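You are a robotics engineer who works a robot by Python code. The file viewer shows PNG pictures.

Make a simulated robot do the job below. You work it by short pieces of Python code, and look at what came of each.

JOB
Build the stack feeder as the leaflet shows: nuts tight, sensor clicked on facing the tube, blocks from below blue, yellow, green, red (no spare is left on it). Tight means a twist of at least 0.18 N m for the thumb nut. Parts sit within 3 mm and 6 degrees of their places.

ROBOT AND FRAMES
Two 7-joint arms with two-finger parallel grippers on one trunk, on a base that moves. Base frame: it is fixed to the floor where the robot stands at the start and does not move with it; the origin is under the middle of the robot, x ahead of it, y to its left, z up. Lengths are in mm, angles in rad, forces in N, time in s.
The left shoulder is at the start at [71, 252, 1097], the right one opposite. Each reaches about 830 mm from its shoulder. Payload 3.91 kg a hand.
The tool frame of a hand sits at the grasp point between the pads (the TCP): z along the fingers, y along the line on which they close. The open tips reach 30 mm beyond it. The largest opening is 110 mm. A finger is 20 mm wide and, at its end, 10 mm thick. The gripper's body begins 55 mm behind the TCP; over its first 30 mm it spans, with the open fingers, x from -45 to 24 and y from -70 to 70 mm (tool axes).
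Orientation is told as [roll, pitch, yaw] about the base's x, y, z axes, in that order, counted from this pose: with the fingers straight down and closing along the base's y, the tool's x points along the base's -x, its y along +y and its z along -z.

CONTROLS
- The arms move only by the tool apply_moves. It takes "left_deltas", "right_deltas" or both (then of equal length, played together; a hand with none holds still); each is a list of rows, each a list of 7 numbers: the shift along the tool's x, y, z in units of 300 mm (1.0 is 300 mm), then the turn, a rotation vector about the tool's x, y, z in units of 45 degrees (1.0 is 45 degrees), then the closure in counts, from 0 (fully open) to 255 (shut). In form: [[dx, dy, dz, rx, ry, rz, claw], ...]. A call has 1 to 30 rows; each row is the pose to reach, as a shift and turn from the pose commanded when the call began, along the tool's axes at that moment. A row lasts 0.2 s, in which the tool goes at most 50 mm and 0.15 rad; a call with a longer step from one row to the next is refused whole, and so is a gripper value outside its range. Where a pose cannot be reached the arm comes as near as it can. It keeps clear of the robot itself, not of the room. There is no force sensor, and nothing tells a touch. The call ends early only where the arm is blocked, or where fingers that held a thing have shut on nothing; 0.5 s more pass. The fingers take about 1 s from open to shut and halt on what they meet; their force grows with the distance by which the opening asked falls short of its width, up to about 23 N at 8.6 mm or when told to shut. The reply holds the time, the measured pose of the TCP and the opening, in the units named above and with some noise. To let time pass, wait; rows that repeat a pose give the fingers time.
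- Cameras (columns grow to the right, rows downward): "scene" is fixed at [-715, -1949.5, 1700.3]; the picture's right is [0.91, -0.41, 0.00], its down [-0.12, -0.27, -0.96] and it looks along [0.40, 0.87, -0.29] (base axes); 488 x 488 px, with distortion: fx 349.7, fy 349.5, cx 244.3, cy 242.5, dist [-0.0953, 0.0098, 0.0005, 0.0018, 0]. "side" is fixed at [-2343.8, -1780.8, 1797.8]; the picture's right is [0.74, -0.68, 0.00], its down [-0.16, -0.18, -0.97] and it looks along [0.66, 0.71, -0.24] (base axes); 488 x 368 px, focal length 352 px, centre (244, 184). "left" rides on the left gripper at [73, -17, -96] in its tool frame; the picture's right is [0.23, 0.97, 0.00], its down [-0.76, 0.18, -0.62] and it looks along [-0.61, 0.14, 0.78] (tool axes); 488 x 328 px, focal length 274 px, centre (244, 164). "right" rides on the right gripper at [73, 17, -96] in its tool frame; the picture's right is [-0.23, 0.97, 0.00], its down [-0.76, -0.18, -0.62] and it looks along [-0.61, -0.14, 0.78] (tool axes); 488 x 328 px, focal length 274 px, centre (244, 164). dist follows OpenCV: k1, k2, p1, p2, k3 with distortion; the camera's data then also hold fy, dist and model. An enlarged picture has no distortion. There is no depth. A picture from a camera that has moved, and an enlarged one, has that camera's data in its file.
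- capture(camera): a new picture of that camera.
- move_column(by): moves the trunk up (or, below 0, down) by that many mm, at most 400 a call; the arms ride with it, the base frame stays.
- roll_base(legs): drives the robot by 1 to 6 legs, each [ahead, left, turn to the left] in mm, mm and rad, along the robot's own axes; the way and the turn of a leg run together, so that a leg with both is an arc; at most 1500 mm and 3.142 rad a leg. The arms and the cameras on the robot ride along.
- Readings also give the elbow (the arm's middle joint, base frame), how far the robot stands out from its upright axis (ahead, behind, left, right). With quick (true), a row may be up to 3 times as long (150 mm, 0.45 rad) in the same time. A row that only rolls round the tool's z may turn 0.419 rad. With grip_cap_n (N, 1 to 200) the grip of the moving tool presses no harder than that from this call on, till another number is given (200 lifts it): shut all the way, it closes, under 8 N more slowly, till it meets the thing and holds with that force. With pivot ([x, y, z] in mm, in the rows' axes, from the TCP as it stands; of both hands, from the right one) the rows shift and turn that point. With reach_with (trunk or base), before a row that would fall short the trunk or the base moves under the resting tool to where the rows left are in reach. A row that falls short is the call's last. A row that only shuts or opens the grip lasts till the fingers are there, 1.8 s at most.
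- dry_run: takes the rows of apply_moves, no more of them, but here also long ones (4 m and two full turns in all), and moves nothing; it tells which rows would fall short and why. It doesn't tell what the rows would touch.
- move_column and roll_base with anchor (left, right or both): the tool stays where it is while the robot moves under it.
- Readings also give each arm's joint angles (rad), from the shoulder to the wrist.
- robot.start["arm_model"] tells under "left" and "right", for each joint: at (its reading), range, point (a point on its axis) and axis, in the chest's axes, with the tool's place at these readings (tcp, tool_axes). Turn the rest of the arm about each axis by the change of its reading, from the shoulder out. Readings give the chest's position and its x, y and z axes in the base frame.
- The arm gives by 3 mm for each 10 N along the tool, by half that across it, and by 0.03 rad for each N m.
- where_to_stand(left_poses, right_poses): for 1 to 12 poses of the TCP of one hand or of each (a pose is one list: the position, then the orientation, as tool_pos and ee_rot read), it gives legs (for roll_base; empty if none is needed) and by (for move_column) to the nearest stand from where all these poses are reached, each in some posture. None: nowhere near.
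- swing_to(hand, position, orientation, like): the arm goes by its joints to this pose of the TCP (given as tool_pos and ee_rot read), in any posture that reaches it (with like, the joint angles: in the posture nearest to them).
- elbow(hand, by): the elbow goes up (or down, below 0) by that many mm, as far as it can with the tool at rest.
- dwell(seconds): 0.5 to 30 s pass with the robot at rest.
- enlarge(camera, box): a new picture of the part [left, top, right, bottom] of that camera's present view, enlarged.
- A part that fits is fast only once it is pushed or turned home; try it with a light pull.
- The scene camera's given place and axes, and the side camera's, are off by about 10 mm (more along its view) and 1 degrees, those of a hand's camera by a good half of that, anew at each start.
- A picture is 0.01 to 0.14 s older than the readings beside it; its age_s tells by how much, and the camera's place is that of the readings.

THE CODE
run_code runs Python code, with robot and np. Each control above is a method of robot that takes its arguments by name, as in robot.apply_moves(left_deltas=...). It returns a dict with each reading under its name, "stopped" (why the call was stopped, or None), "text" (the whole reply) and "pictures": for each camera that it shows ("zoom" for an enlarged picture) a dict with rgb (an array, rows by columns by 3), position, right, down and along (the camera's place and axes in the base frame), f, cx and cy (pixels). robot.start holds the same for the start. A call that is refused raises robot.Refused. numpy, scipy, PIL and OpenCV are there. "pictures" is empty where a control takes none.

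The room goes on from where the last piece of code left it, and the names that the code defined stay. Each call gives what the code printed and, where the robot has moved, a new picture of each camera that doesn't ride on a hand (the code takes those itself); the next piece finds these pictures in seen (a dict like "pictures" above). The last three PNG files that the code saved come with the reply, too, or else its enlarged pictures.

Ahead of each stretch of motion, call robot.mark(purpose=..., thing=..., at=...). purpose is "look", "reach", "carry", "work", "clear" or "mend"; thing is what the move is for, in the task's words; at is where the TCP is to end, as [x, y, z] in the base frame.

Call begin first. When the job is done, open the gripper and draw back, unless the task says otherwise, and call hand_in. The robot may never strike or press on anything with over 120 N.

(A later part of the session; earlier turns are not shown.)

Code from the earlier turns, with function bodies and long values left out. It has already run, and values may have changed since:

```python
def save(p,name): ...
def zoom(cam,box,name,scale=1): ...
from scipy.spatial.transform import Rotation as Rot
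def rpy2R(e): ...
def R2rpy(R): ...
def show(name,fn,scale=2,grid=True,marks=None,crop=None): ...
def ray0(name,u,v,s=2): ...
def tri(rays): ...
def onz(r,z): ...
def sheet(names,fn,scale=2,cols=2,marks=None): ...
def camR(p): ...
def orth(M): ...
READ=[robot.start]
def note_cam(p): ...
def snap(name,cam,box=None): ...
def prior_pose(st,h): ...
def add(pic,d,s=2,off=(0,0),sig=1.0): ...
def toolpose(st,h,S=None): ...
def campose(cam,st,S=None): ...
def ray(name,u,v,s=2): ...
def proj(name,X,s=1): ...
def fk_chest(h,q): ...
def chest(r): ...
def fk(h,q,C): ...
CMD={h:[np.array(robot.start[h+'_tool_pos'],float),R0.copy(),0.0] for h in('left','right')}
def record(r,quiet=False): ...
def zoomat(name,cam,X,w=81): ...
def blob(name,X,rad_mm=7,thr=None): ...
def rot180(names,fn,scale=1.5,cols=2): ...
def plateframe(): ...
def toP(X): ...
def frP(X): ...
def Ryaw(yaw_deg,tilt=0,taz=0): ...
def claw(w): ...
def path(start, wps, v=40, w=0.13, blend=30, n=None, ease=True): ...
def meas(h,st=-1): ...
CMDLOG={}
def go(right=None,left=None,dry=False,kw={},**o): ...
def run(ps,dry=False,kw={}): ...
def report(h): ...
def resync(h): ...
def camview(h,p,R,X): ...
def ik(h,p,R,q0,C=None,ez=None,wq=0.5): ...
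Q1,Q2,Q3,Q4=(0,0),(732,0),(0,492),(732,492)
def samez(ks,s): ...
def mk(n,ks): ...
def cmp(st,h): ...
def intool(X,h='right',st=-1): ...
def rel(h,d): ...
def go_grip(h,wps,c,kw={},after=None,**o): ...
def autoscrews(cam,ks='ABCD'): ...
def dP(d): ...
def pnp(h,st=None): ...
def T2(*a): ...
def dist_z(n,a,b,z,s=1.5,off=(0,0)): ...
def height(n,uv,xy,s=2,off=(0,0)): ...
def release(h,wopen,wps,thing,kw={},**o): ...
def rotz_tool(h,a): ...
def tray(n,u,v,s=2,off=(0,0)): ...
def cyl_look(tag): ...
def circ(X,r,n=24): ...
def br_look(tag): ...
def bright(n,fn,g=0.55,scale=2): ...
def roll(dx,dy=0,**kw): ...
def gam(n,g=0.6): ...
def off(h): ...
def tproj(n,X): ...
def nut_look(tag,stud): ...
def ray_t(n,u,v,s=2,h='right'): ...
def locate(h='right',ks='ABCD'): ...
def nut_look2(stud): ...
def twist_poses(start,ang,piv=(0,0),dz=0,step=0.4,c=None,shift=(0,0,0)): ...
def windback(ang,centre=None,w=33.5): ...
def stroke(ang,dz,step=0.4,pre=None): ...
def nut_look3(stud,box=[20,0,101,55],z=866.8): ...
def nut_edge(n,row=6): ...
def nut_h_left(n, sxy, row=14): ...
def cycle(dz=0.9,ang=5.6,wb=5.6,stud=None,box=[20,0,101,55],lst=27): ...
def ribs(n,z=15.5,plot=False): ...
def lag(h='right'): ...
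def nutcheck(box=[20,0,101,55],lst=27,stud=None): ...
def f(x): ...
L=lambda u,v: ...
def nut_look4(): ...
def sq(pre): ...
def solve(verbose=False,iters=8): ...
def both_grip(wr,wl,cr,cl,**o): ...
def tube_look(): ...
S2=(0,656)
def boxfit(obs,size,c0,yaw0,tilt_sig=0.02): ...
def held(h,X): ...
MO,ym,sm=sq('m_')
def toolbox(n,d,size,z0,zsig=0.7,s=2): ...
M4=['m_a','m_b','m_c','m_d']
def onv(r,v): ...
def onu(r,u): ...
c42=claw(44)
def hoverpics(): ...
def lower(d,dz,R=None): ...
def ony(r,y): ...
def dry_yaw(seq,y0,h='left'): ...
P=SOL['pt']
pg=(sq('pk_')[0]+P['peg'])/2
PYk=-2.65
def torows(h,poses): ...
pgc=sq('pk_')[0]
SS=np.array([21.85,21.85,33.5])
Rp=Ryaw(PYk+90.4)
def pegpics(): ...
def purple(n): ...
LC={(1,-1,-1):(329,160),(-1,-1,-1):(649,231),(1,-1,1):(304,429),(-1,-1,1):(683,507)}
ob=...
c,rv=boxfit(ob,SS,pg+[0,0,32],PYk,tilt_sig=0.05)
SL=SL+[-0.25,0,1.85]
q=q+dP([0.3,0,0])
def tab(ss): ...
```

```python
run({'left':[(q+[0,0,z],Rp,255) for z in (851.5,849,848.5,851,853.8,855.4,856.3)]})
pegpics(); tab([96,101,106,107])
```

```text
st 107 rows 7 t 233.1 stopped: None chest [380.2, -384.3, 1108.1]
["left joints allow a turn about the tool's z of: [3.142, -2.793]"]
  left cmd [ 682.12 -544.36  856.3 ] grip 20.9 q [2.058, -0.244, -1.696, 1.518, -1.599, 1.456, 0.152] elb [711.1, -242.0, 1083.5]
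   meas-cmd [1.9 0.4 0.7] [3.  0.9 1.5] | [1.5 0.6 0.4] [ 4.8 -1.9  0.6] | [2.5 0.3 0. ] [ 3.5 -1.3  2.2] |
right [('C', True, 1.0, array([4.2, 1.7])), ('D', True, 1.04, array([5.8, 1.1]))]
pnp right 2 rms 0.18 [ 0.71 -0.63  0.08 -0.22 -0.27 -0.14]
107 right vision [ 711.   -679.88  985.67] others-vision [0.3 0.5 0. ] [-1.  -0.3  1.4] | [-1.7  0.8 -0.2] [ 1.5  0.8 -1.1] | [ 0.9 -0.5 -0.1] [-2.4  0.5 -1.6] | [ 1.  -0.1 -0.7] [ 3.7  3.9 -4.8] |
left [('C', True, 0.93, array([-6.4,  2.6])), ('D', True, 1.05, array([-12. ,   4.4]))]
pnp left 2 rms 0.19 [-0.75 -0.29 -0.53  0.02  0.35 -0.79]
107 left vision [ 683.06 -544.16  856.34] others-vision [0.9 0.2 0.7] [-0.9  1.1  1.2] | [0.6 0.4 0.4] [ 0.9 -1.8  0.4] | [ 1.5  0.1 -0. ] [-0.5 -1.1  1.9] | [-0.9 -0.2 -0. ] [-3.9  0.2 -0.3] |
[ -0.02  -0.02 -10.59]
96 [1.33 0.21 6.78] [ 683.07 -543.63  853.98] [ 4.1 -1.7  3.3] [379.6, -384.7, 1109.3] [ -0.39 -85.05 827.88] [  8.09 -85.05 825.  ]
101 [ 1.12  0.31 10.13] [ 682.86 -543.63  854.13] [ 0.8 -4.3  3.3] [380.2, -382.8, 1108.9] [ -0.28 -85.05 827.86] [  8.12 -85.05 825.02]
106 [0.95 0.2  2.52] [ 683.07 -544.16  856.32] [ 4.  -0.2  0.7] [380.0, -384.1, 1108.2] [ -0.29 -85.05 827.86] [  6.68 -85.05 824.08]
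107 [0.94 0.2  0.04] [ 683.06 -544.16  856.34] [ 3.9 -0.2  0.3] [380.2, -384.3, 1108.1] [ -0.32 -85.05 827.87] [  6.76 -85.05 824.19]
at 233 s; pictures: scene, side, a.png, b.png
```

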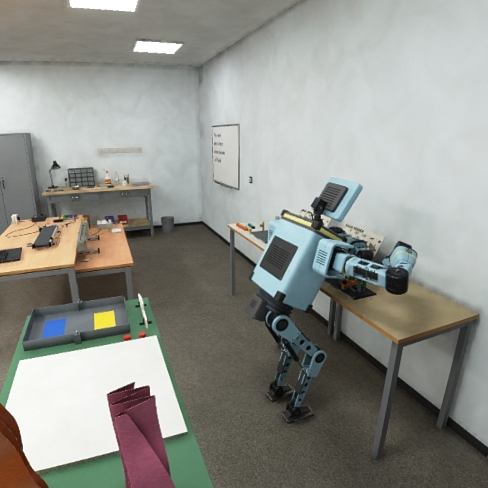

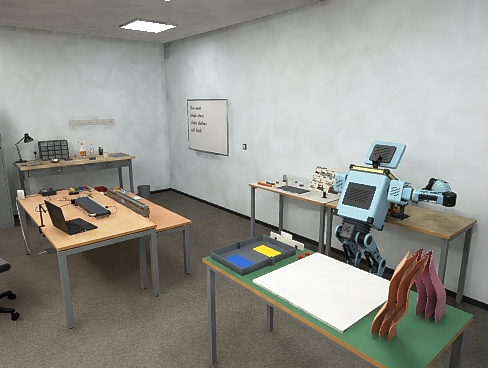

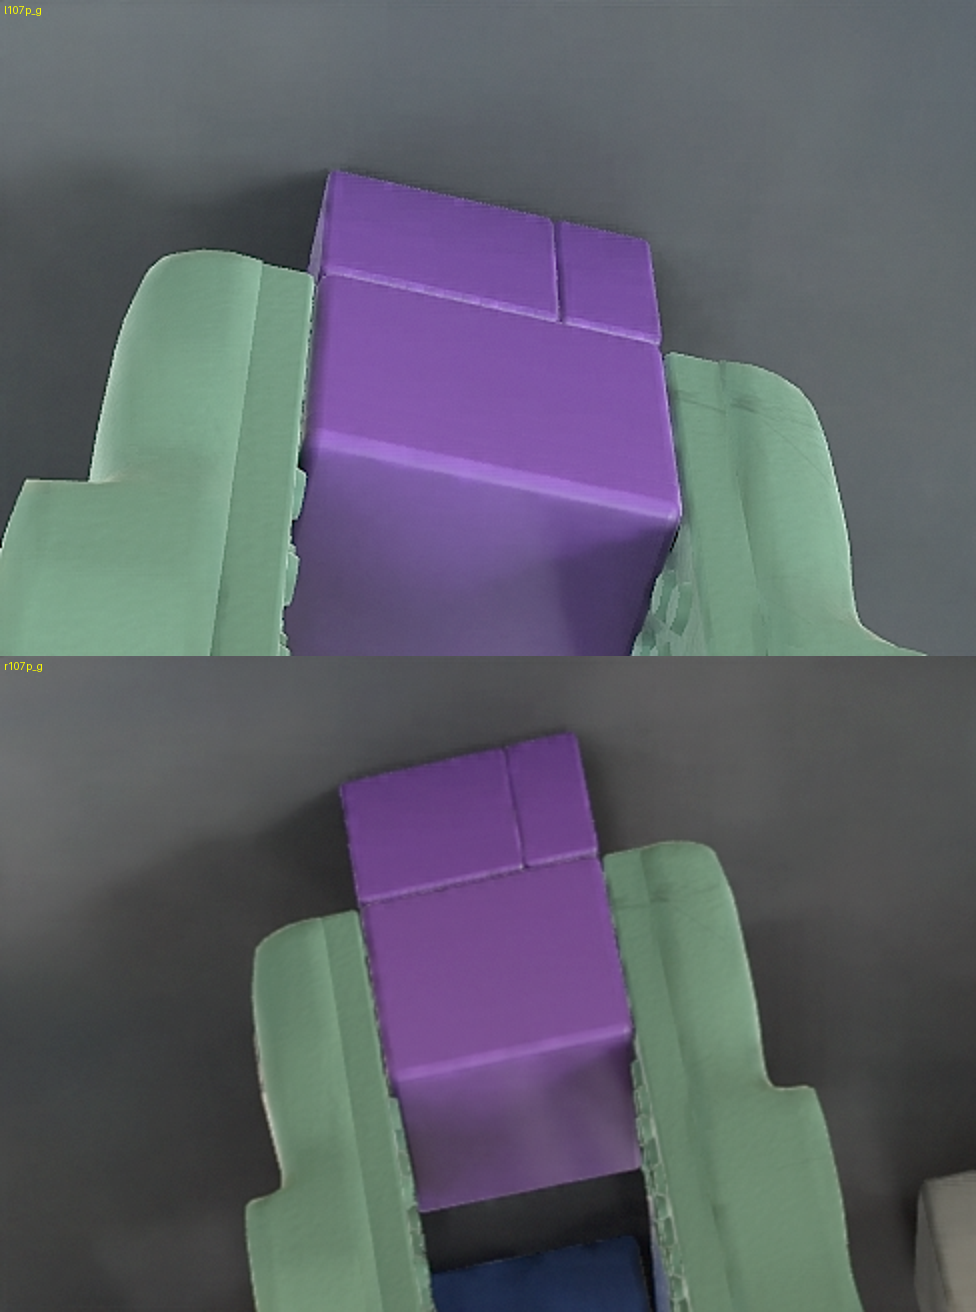

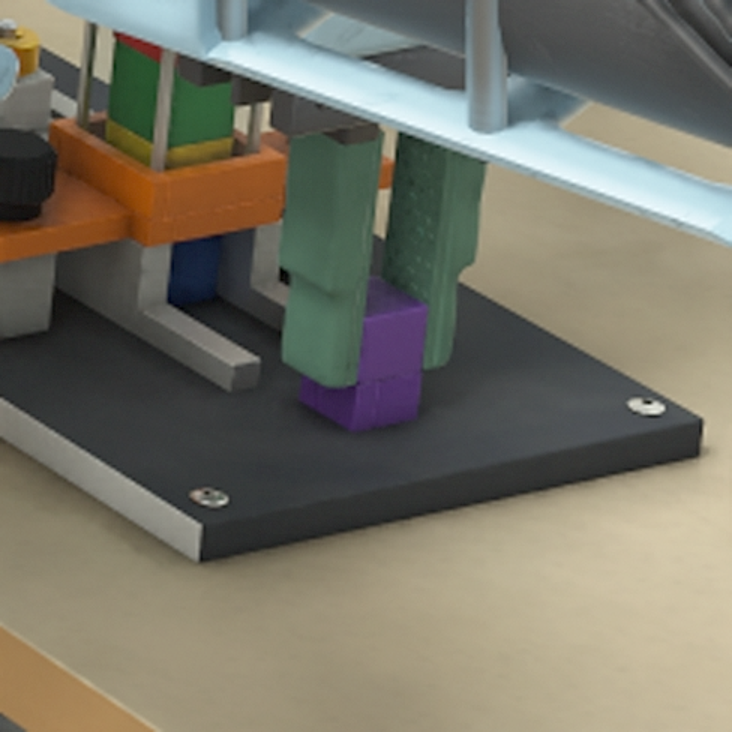

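```python
p=CMD['left'][0]
robot.mark(purpose='clear',thing='sensor',at=p.tolist())
run({'left':[(p,Rp,c42)]})
pegpics(); tab([106,107,108])
```

```text
st 108 rows 1 t 233.7 stopped: None chest [380.1, -384.2, 1108.2]
["left joints allow a turn about the tool's z of: [3.142, -2.793]"]
  left cmd [ 682.12 -544.36  856.3 ] grip 43.8 q [2.059, -0.244, -1.693, 1.518, -1.597, 1.457, 0.152] elb [711.2, -239.3, 1083.1]
   meas-cmd [ 1.  -0.   1.6] [3.  0.9 1.5] | [0.9 0.3 1.6] [ 4.4 -1.3 -1.1] | [2.2 0.  1.5] [1.9 0.1 2.6] |
right [('C', True, 1.02, array([4.9, 1.3])), ('D', True, 1.05, array([5.7, 0.6]))]
pnp right 2 rms 0.14 [ 0.76 -0.48  0.02 -0.18 -0.35 -0.11]
108 right vision [ 711.   -679.68  985.7 ] others-vision [0.2 0.4 0.1] [-1.  -0.   1.3] | [-1.7  0.6 -0.1] [ 1.4  0.7 -1.1] | [ 0.8 -0.6  0.1] [-2.5  0.6 -1.7] | [ 1.  -0.3 -0.7] [ 3.8  4.1 -4.9] |
left [('C', True, 0.96, array([1.8, 2.1])), ('D', True, 1.05, array([-2.4,  0.4]))]
pnp left 2 rms 0.09 [-0.03  0.05 -0.48  0.03 -0.11  0.29]
108 left vision [ 683.01 -544.18  857.43] others-vision [ 0.1 -0.2  0.5] [-0.7  1.2  1. ] | [-0.   0.1  0.5] [ 0.7 -1.  -1.6] | [ 1.3 -0.2  0.3] [-1.9  0.4  2.1] | [-0.9 -0.2 -1.1] [-3.8  0.3 -0.5] |
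[-0.07 -0.05 -9.5 ]
106 [0.95 0.2  2.52] [ 683.07 -544.16  856.32] [ 4.  -0.2  0.7] [380.0, -384.1, 1108.2] [ -0.29 -85.05 827.86] [  6.68 -85.05 824.08]
107 [0.94 0.2  0.04] [ 683.06 -544.16  856.34] [ 3.9 -0.2  0.3] [380.2, -384.3, 1108.1] [ -0.32 -85.05 827.87] [  6.76 -85.05 824.19]
108 [0.89 0.18 1.13] [ 683.01 -544.18  857.43] [ 3.8 -0.3  0.5] [380.1, -384.2, 1108.2] [ -0.28 -85.05 828.14] [  6.37 -85.05 827.25]
at 234 s; pictures: scene, side, a.png, b.png
```

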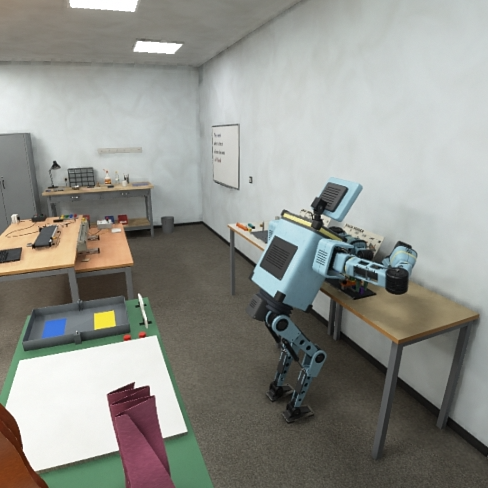

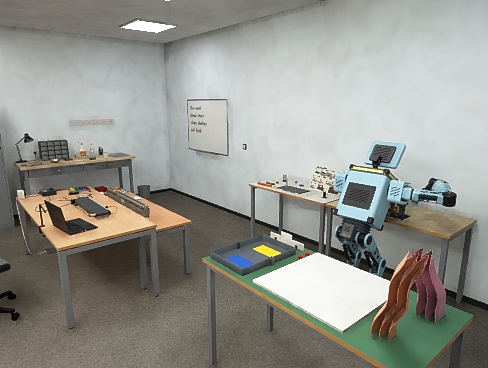

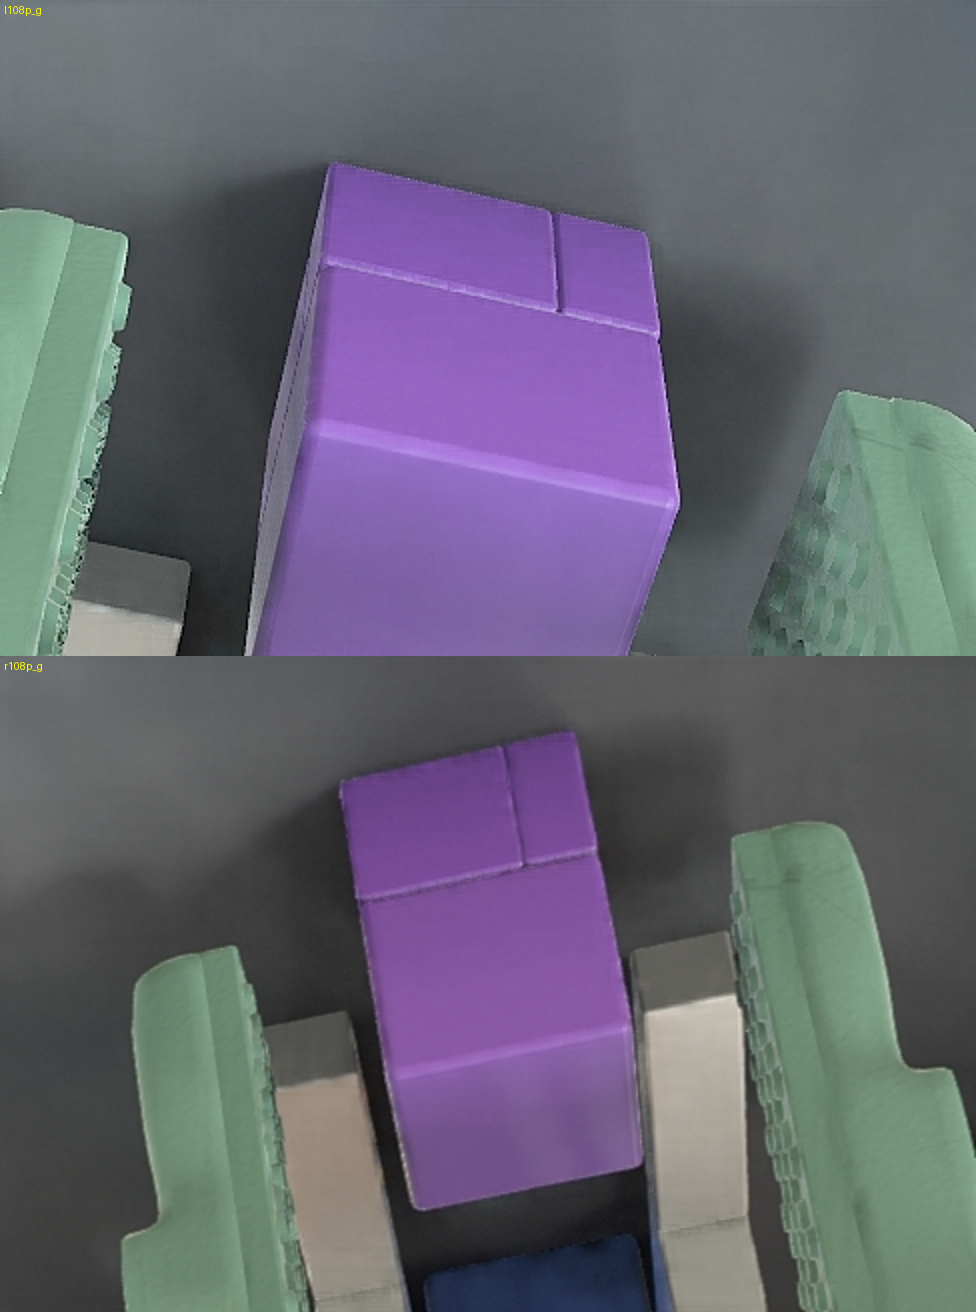

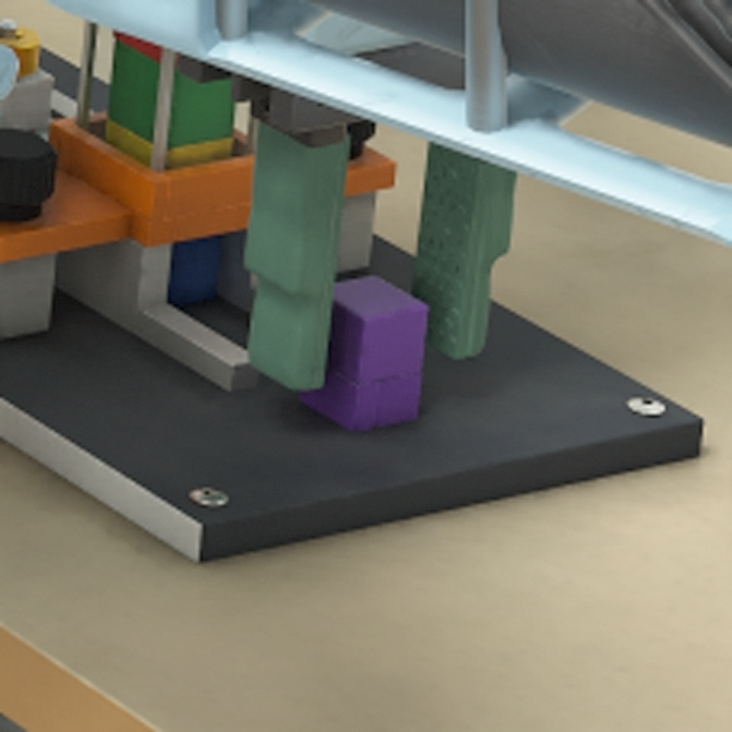

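```python
pe=np.array([620,-290,1060.]); Re=Ryaw(0)
print(camview('left',pe,Re,[pg,MO,P['pin'],P['ppin'],P['A'],P['B'],P['C'],P['D']]))
lw=[(p+[0,0,95],Rp,claw(60)),(np.array([680,-518,1030.]),Ryaw(76),claw(85)),(pe,Re,0)]
for a in path(CMD['left'],lw): print((a[0]-[0,0,30]).round(),round(np.degrees(np.arctan2(-a[1][1,0],-a[1][0,0]))),round(110*(1-a[2]/255)))
go(left=lw,dry=True)
```

```text
(array([ 540.72, -309.04, 1166.78]), array([[ 21.34,  39.29],
       [ 40.05, 103.92],
       [258.29, 116.08],
       [149.09,  88.65],
       [289.22,  47.91],
       [254.31, 143.48],
       [-18.44, -45.65],
       [ 14.7 ,  87.29]]))
[ 682. -544.  841.] 88 47
[ 682. -544.  871.] 88 52
[ 682. -544.  909.] 87 58
[ 681. -536.  946.] 84 68
[ 680. -523.  981.] 78 79
[ 676. -504. 1000.] 71 86
[ 671. -483. 1005.] 64 89
[ 665. -462. 1007.] 57 91
[ 660. -441. 1010.] 50 93
[ 654. -420. 1013.] 43 96
[ 649. -399. 1016.] 36 98
[ 643. -378. 1018.] 29 100
[ 638. -357. 1021.] 22 103
[ 632. -336. 1024.] 15 105
[ 627. -315. 1027.] 8 107
[ 622. -298. 1029.] 3 109
[ 620. -290. 1030.] 0 110
17 rows: left hand would fall short: row 15, 16, 17 (row 15: the arm would meet the robot's body; short by 12.0 mm and 0.07 rad; the last pose is in reach with the trunk moved by 50.0 mm; with reach_with the robot looks for a place from which the rows are in reach)
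at 234 s; pictures: scene, side
```

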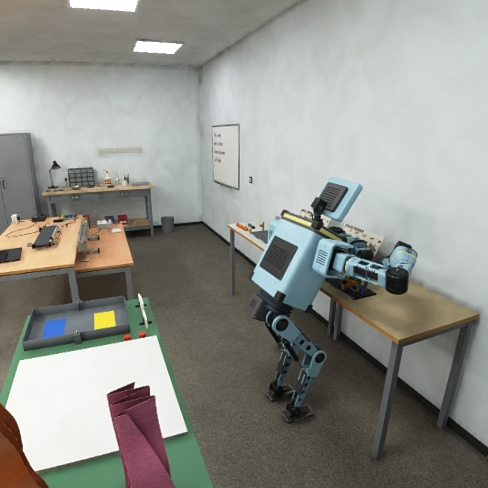

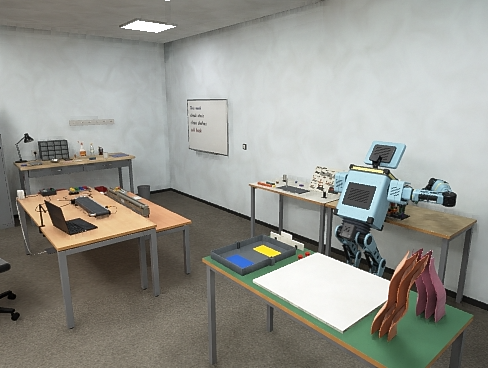

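```python
pe=np.array([680,-290,1040.]); Re=Ryaw(0)
print(camview('left',pe,Re,[pg,MO,P['pin'],P['ppin']])[1])
lw=[(p+[0,0,95],Rp,claw(60)),(np.array([683,-518,1030.]),Ryaw(76),claw(85)),(pe,Re,0)]
ps=path(CMD['left'],lw,w=0.145)
t=robot.dry_run(left_deltas=torows('left',ps))['text']; print(t)
assert 'every row' in t
robot.mark(purpose='clear',thing='sensor',at=pe.tolist())
run({'left':ps})
locate('right'); locate('left','AB')
snap('lF','left'); zoomat('lFs','left',pg+[0,10,5],81); zoomat('lFc','left',(P['pin']+P['ppin'])/2,200); zoomat('rF','right',frP([0,-25,875]),260)
sheet(['lF',gam('lFs',0.7),'lFc','rF'],'a.png',1.5,2,marks={'lFc':mk('lFc',['pin','ppin']),'rF':mk('rF',M4)})
zoomat('sF','scene',frP([0,0,850]),50); show(gam('sF',0.7),'b.png',2)
```

```text
[[ -7.67 -18.63]
 [  3.54  38.59]
 [273.99  75.4 ]
 [144.6   39.13]]
every row is in reach
st 109 rows 15 t 237.2 stopped: None chest [380.3, -384.1, 1107.8]
["left joints allow a turn about the tool's z of: [1.571, -4.712]"]
  left cmd [ 680. -290. 1040.] grip 108.9 q [2.314, 0.532, -1.342, 2.171, -1.215, 1.737, -1.454] elb [687.8, 14.7, 1170.6]
   meas-cmd [0.7 0.8 1. ] [-0.  2.  2.] | [ 1.7 -0.3  1.2] [-2.2  0.2  1.2] | [1.5 0.9 1.6] [0.3 1.7 2.4] |
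right [('A', True, 1.13, array([ 3.8, -0.2])), ('C', True, 0.92, array([2.9, 1.9])), ('D', True, 1.04, array([5.7, 1. ]))]
pnp right 3 rms 0.39 [ 0.5  -0.85  0.28 -0.27 -0.39 -1.03]
109 right vision [ 710.84 -680.04  985.82] others-vision [ 0.5  0.7 -0.2] [-1.  -0.1  2.3] | [-1.5  0.9 -0.3] [ 1.5  0.9 -0.3] | [ 1.1 -0.1 -0.7] [-2.5  1.1 -0.7] | [ 1.2  0.  -0.8] [ 3.8  4.  -3.9] |
left [('B', True, 1.03, array([-2.4, -0.1]))]
pnp left 1 rms 0.09 [-0.1   0.44  0.04  0.22  0.04  0.1 ]
109 left vision [ 681.08 -289.33 1041.16] others-vision [-0.4  0.1 -0.2] [0.9 0.8 0.3] | [ 0.6 -1.   0.1] [-1.3 -0.9 -0.5] | [0.4 0.3 0.4] [1.2 0.5 0.7] | [-1.1 -0.7 -1.2] [ 0.9 -1.2 -1.7] |
at 237 s; pictures: scene, side, a.png, b.png
```

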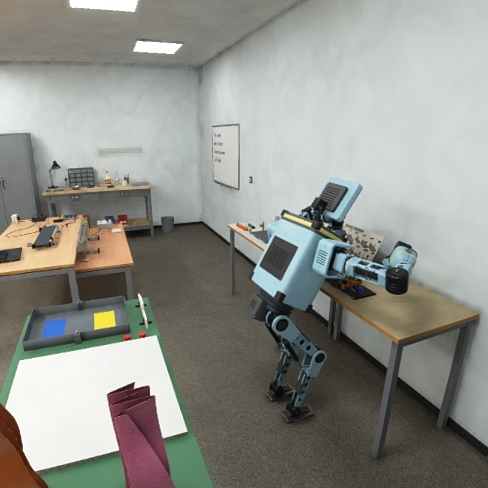

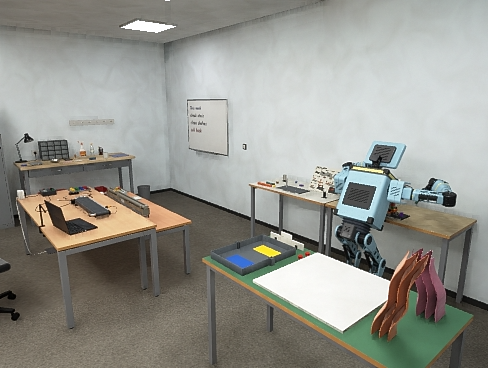

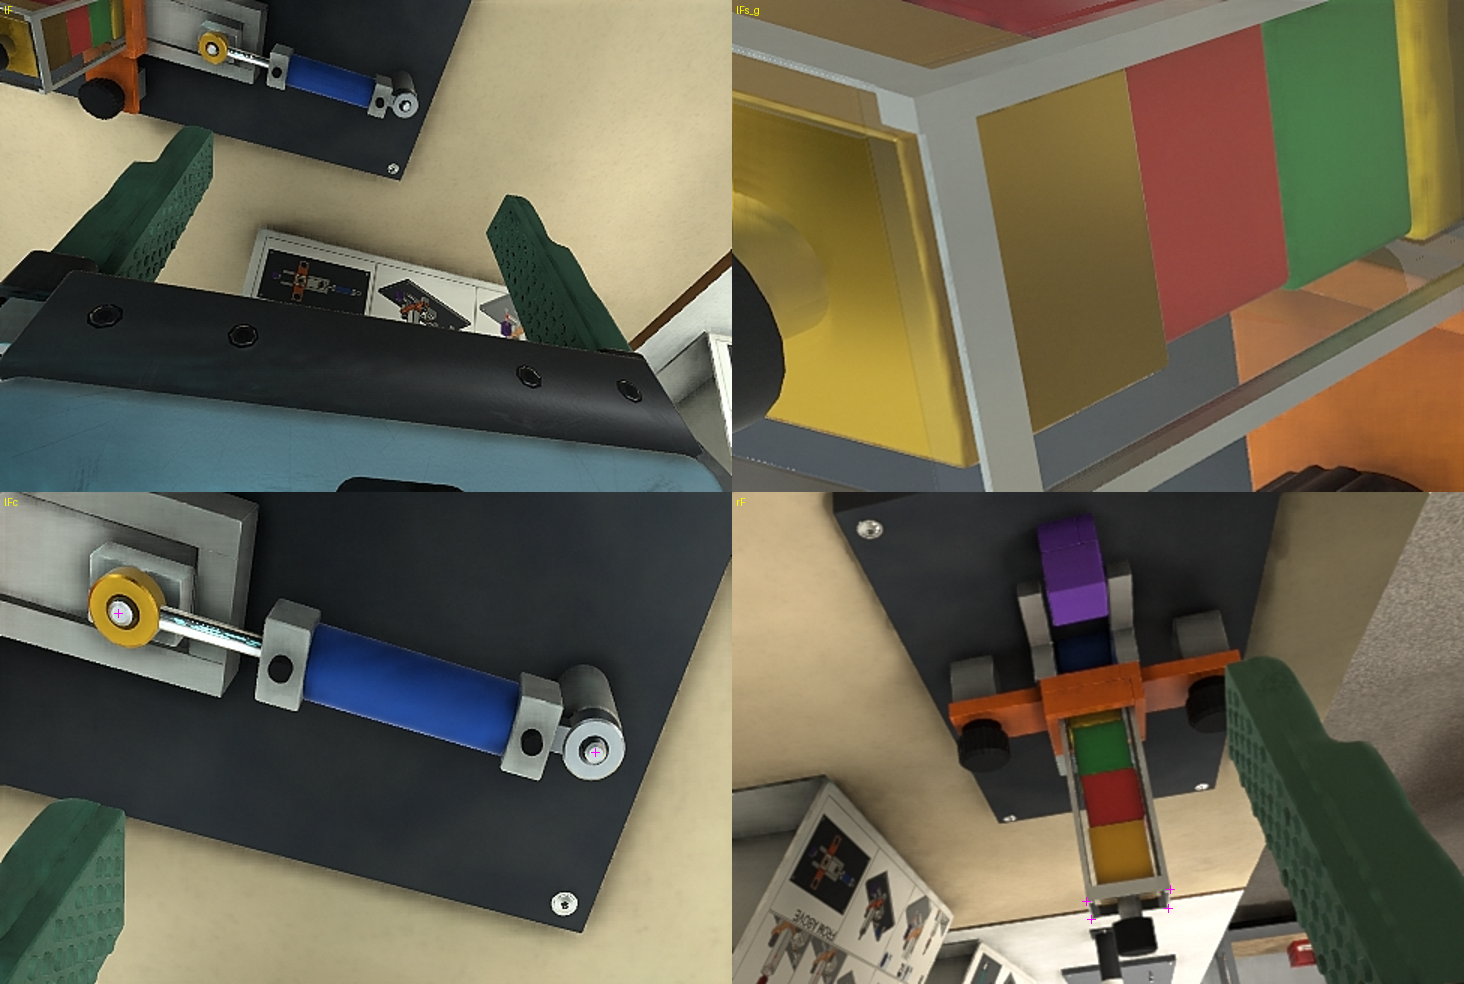

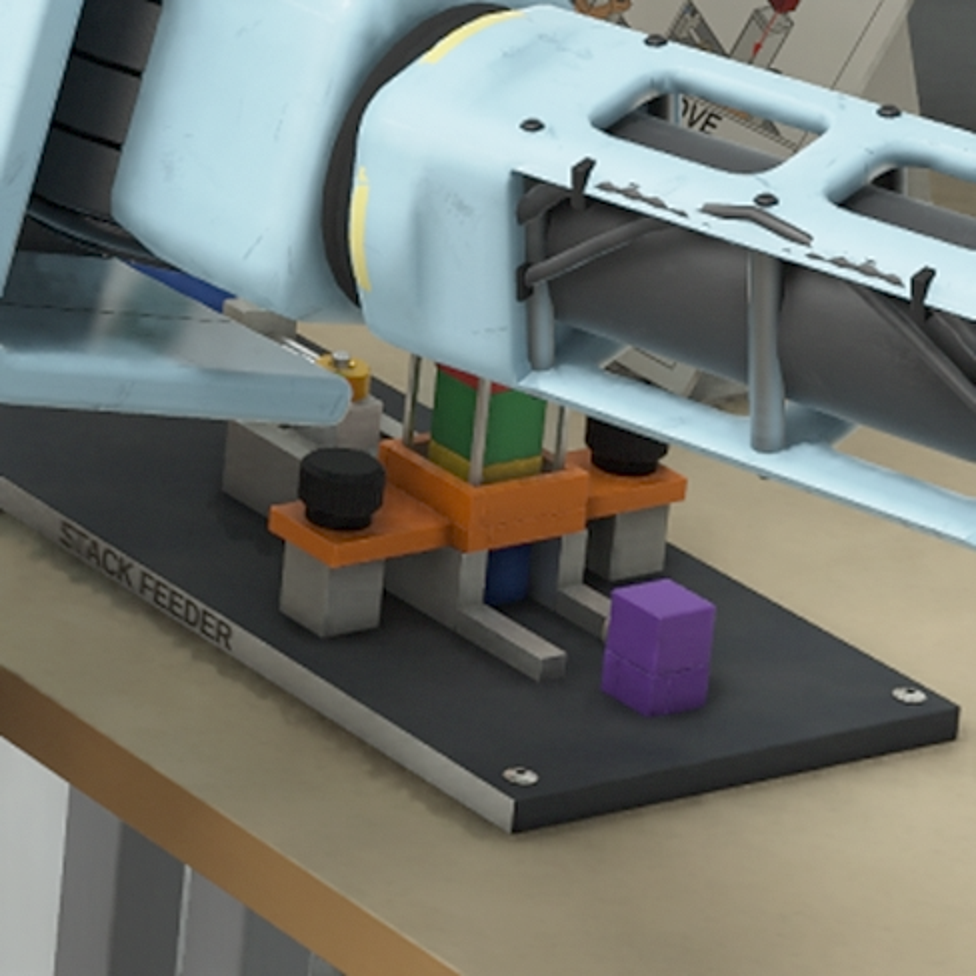

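```python
zoomat('rF1','right',frP([0,-12,850]),90); zoomat('rF2','right',frP([0,-12,908]),90)
sheet([gam('rF1',0.6),gam('rF2',0.6)],'a.png',2,1,marks={n+'_g':mk(n,[frP([sx*12.4,-12.4,811.5+24.8*i]) for sx in(-1,1) for i in range(5)]+M4) for n in('rF1','rF2')})
zoomat('r109p','right',pg+[0,-5,10],81); print(purple('r109p')[0],purple('r108p')[0])
print(toP(P['ppin']),toP(P['pin']),toP(np.mean([P[k] for k in M4],0)))
```

```text
[ -0.38 -85.05 828.38] [ -0.28 -85.05 828.14]
[ -0.01  73.01 865.51] [ -0.22 204.8  865.46] [ -0.84   0.87 946.07]
at 237 s; pictures: a.png
```

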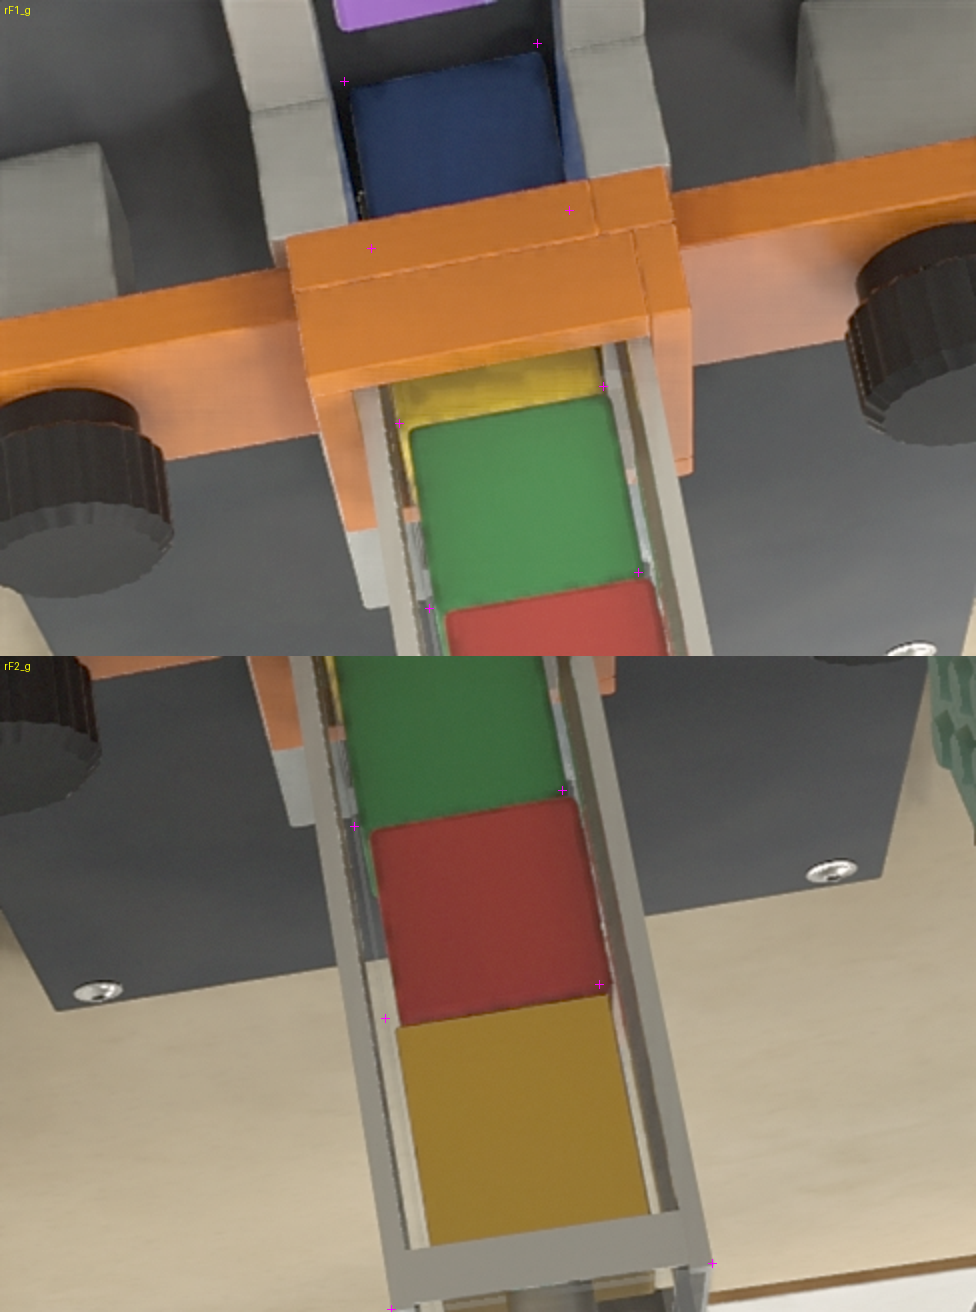

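```python
for nm,n,off,a,b,z in [('blue','rF1',0,(350,88),(542,51),811.5),('green','rF1',0,(409,430),(608,394),861.5),('red','rF2',656,(371,831),(576,795),886.5),('weight','rF2',656,(397,1029),(608,994),911.5)]:
    A_,B_=toP(onz(ray(n,a[0],a[1]-off),z)),toP(onz(ray(n,b[0],b[1]-off),z)); e=A_-B_; w=np.linalg.norm(e)
    c=(A_+B_)/2+np.array([-e[1],e[0],0])/2
    print(nm,c[:2].round(1),'dist',np.linalg.norm(c[:2]).round(1),'yaw',np.degrees(np.arctan2(e[1],e[0])).round(1),'w',w.round(1))
print('yellow flanks',onv(ray('rF1',392,386),-12),onv(ray('rF1',596,349),-12))
```

```text
blue [-0.4  1.7] dist 1.8 yaw -0.5 w 24.7
green [-0.8  1.1] dist 1.3 yaw 0.2 w 24.3
red [-1.9  0.6] dist 2.0 yaw 0.9 w 24.5
weight [-1.2  1.5] dist 1.9 yaw 1.2 w 24.5
yellow flanks [ 12.58 -12.   855.64] [-12.43 -12.   855.65]
at 237 s; pictures: none, as the robot has not moved
```

Request:
hand_in()

```text
Handed in.
```

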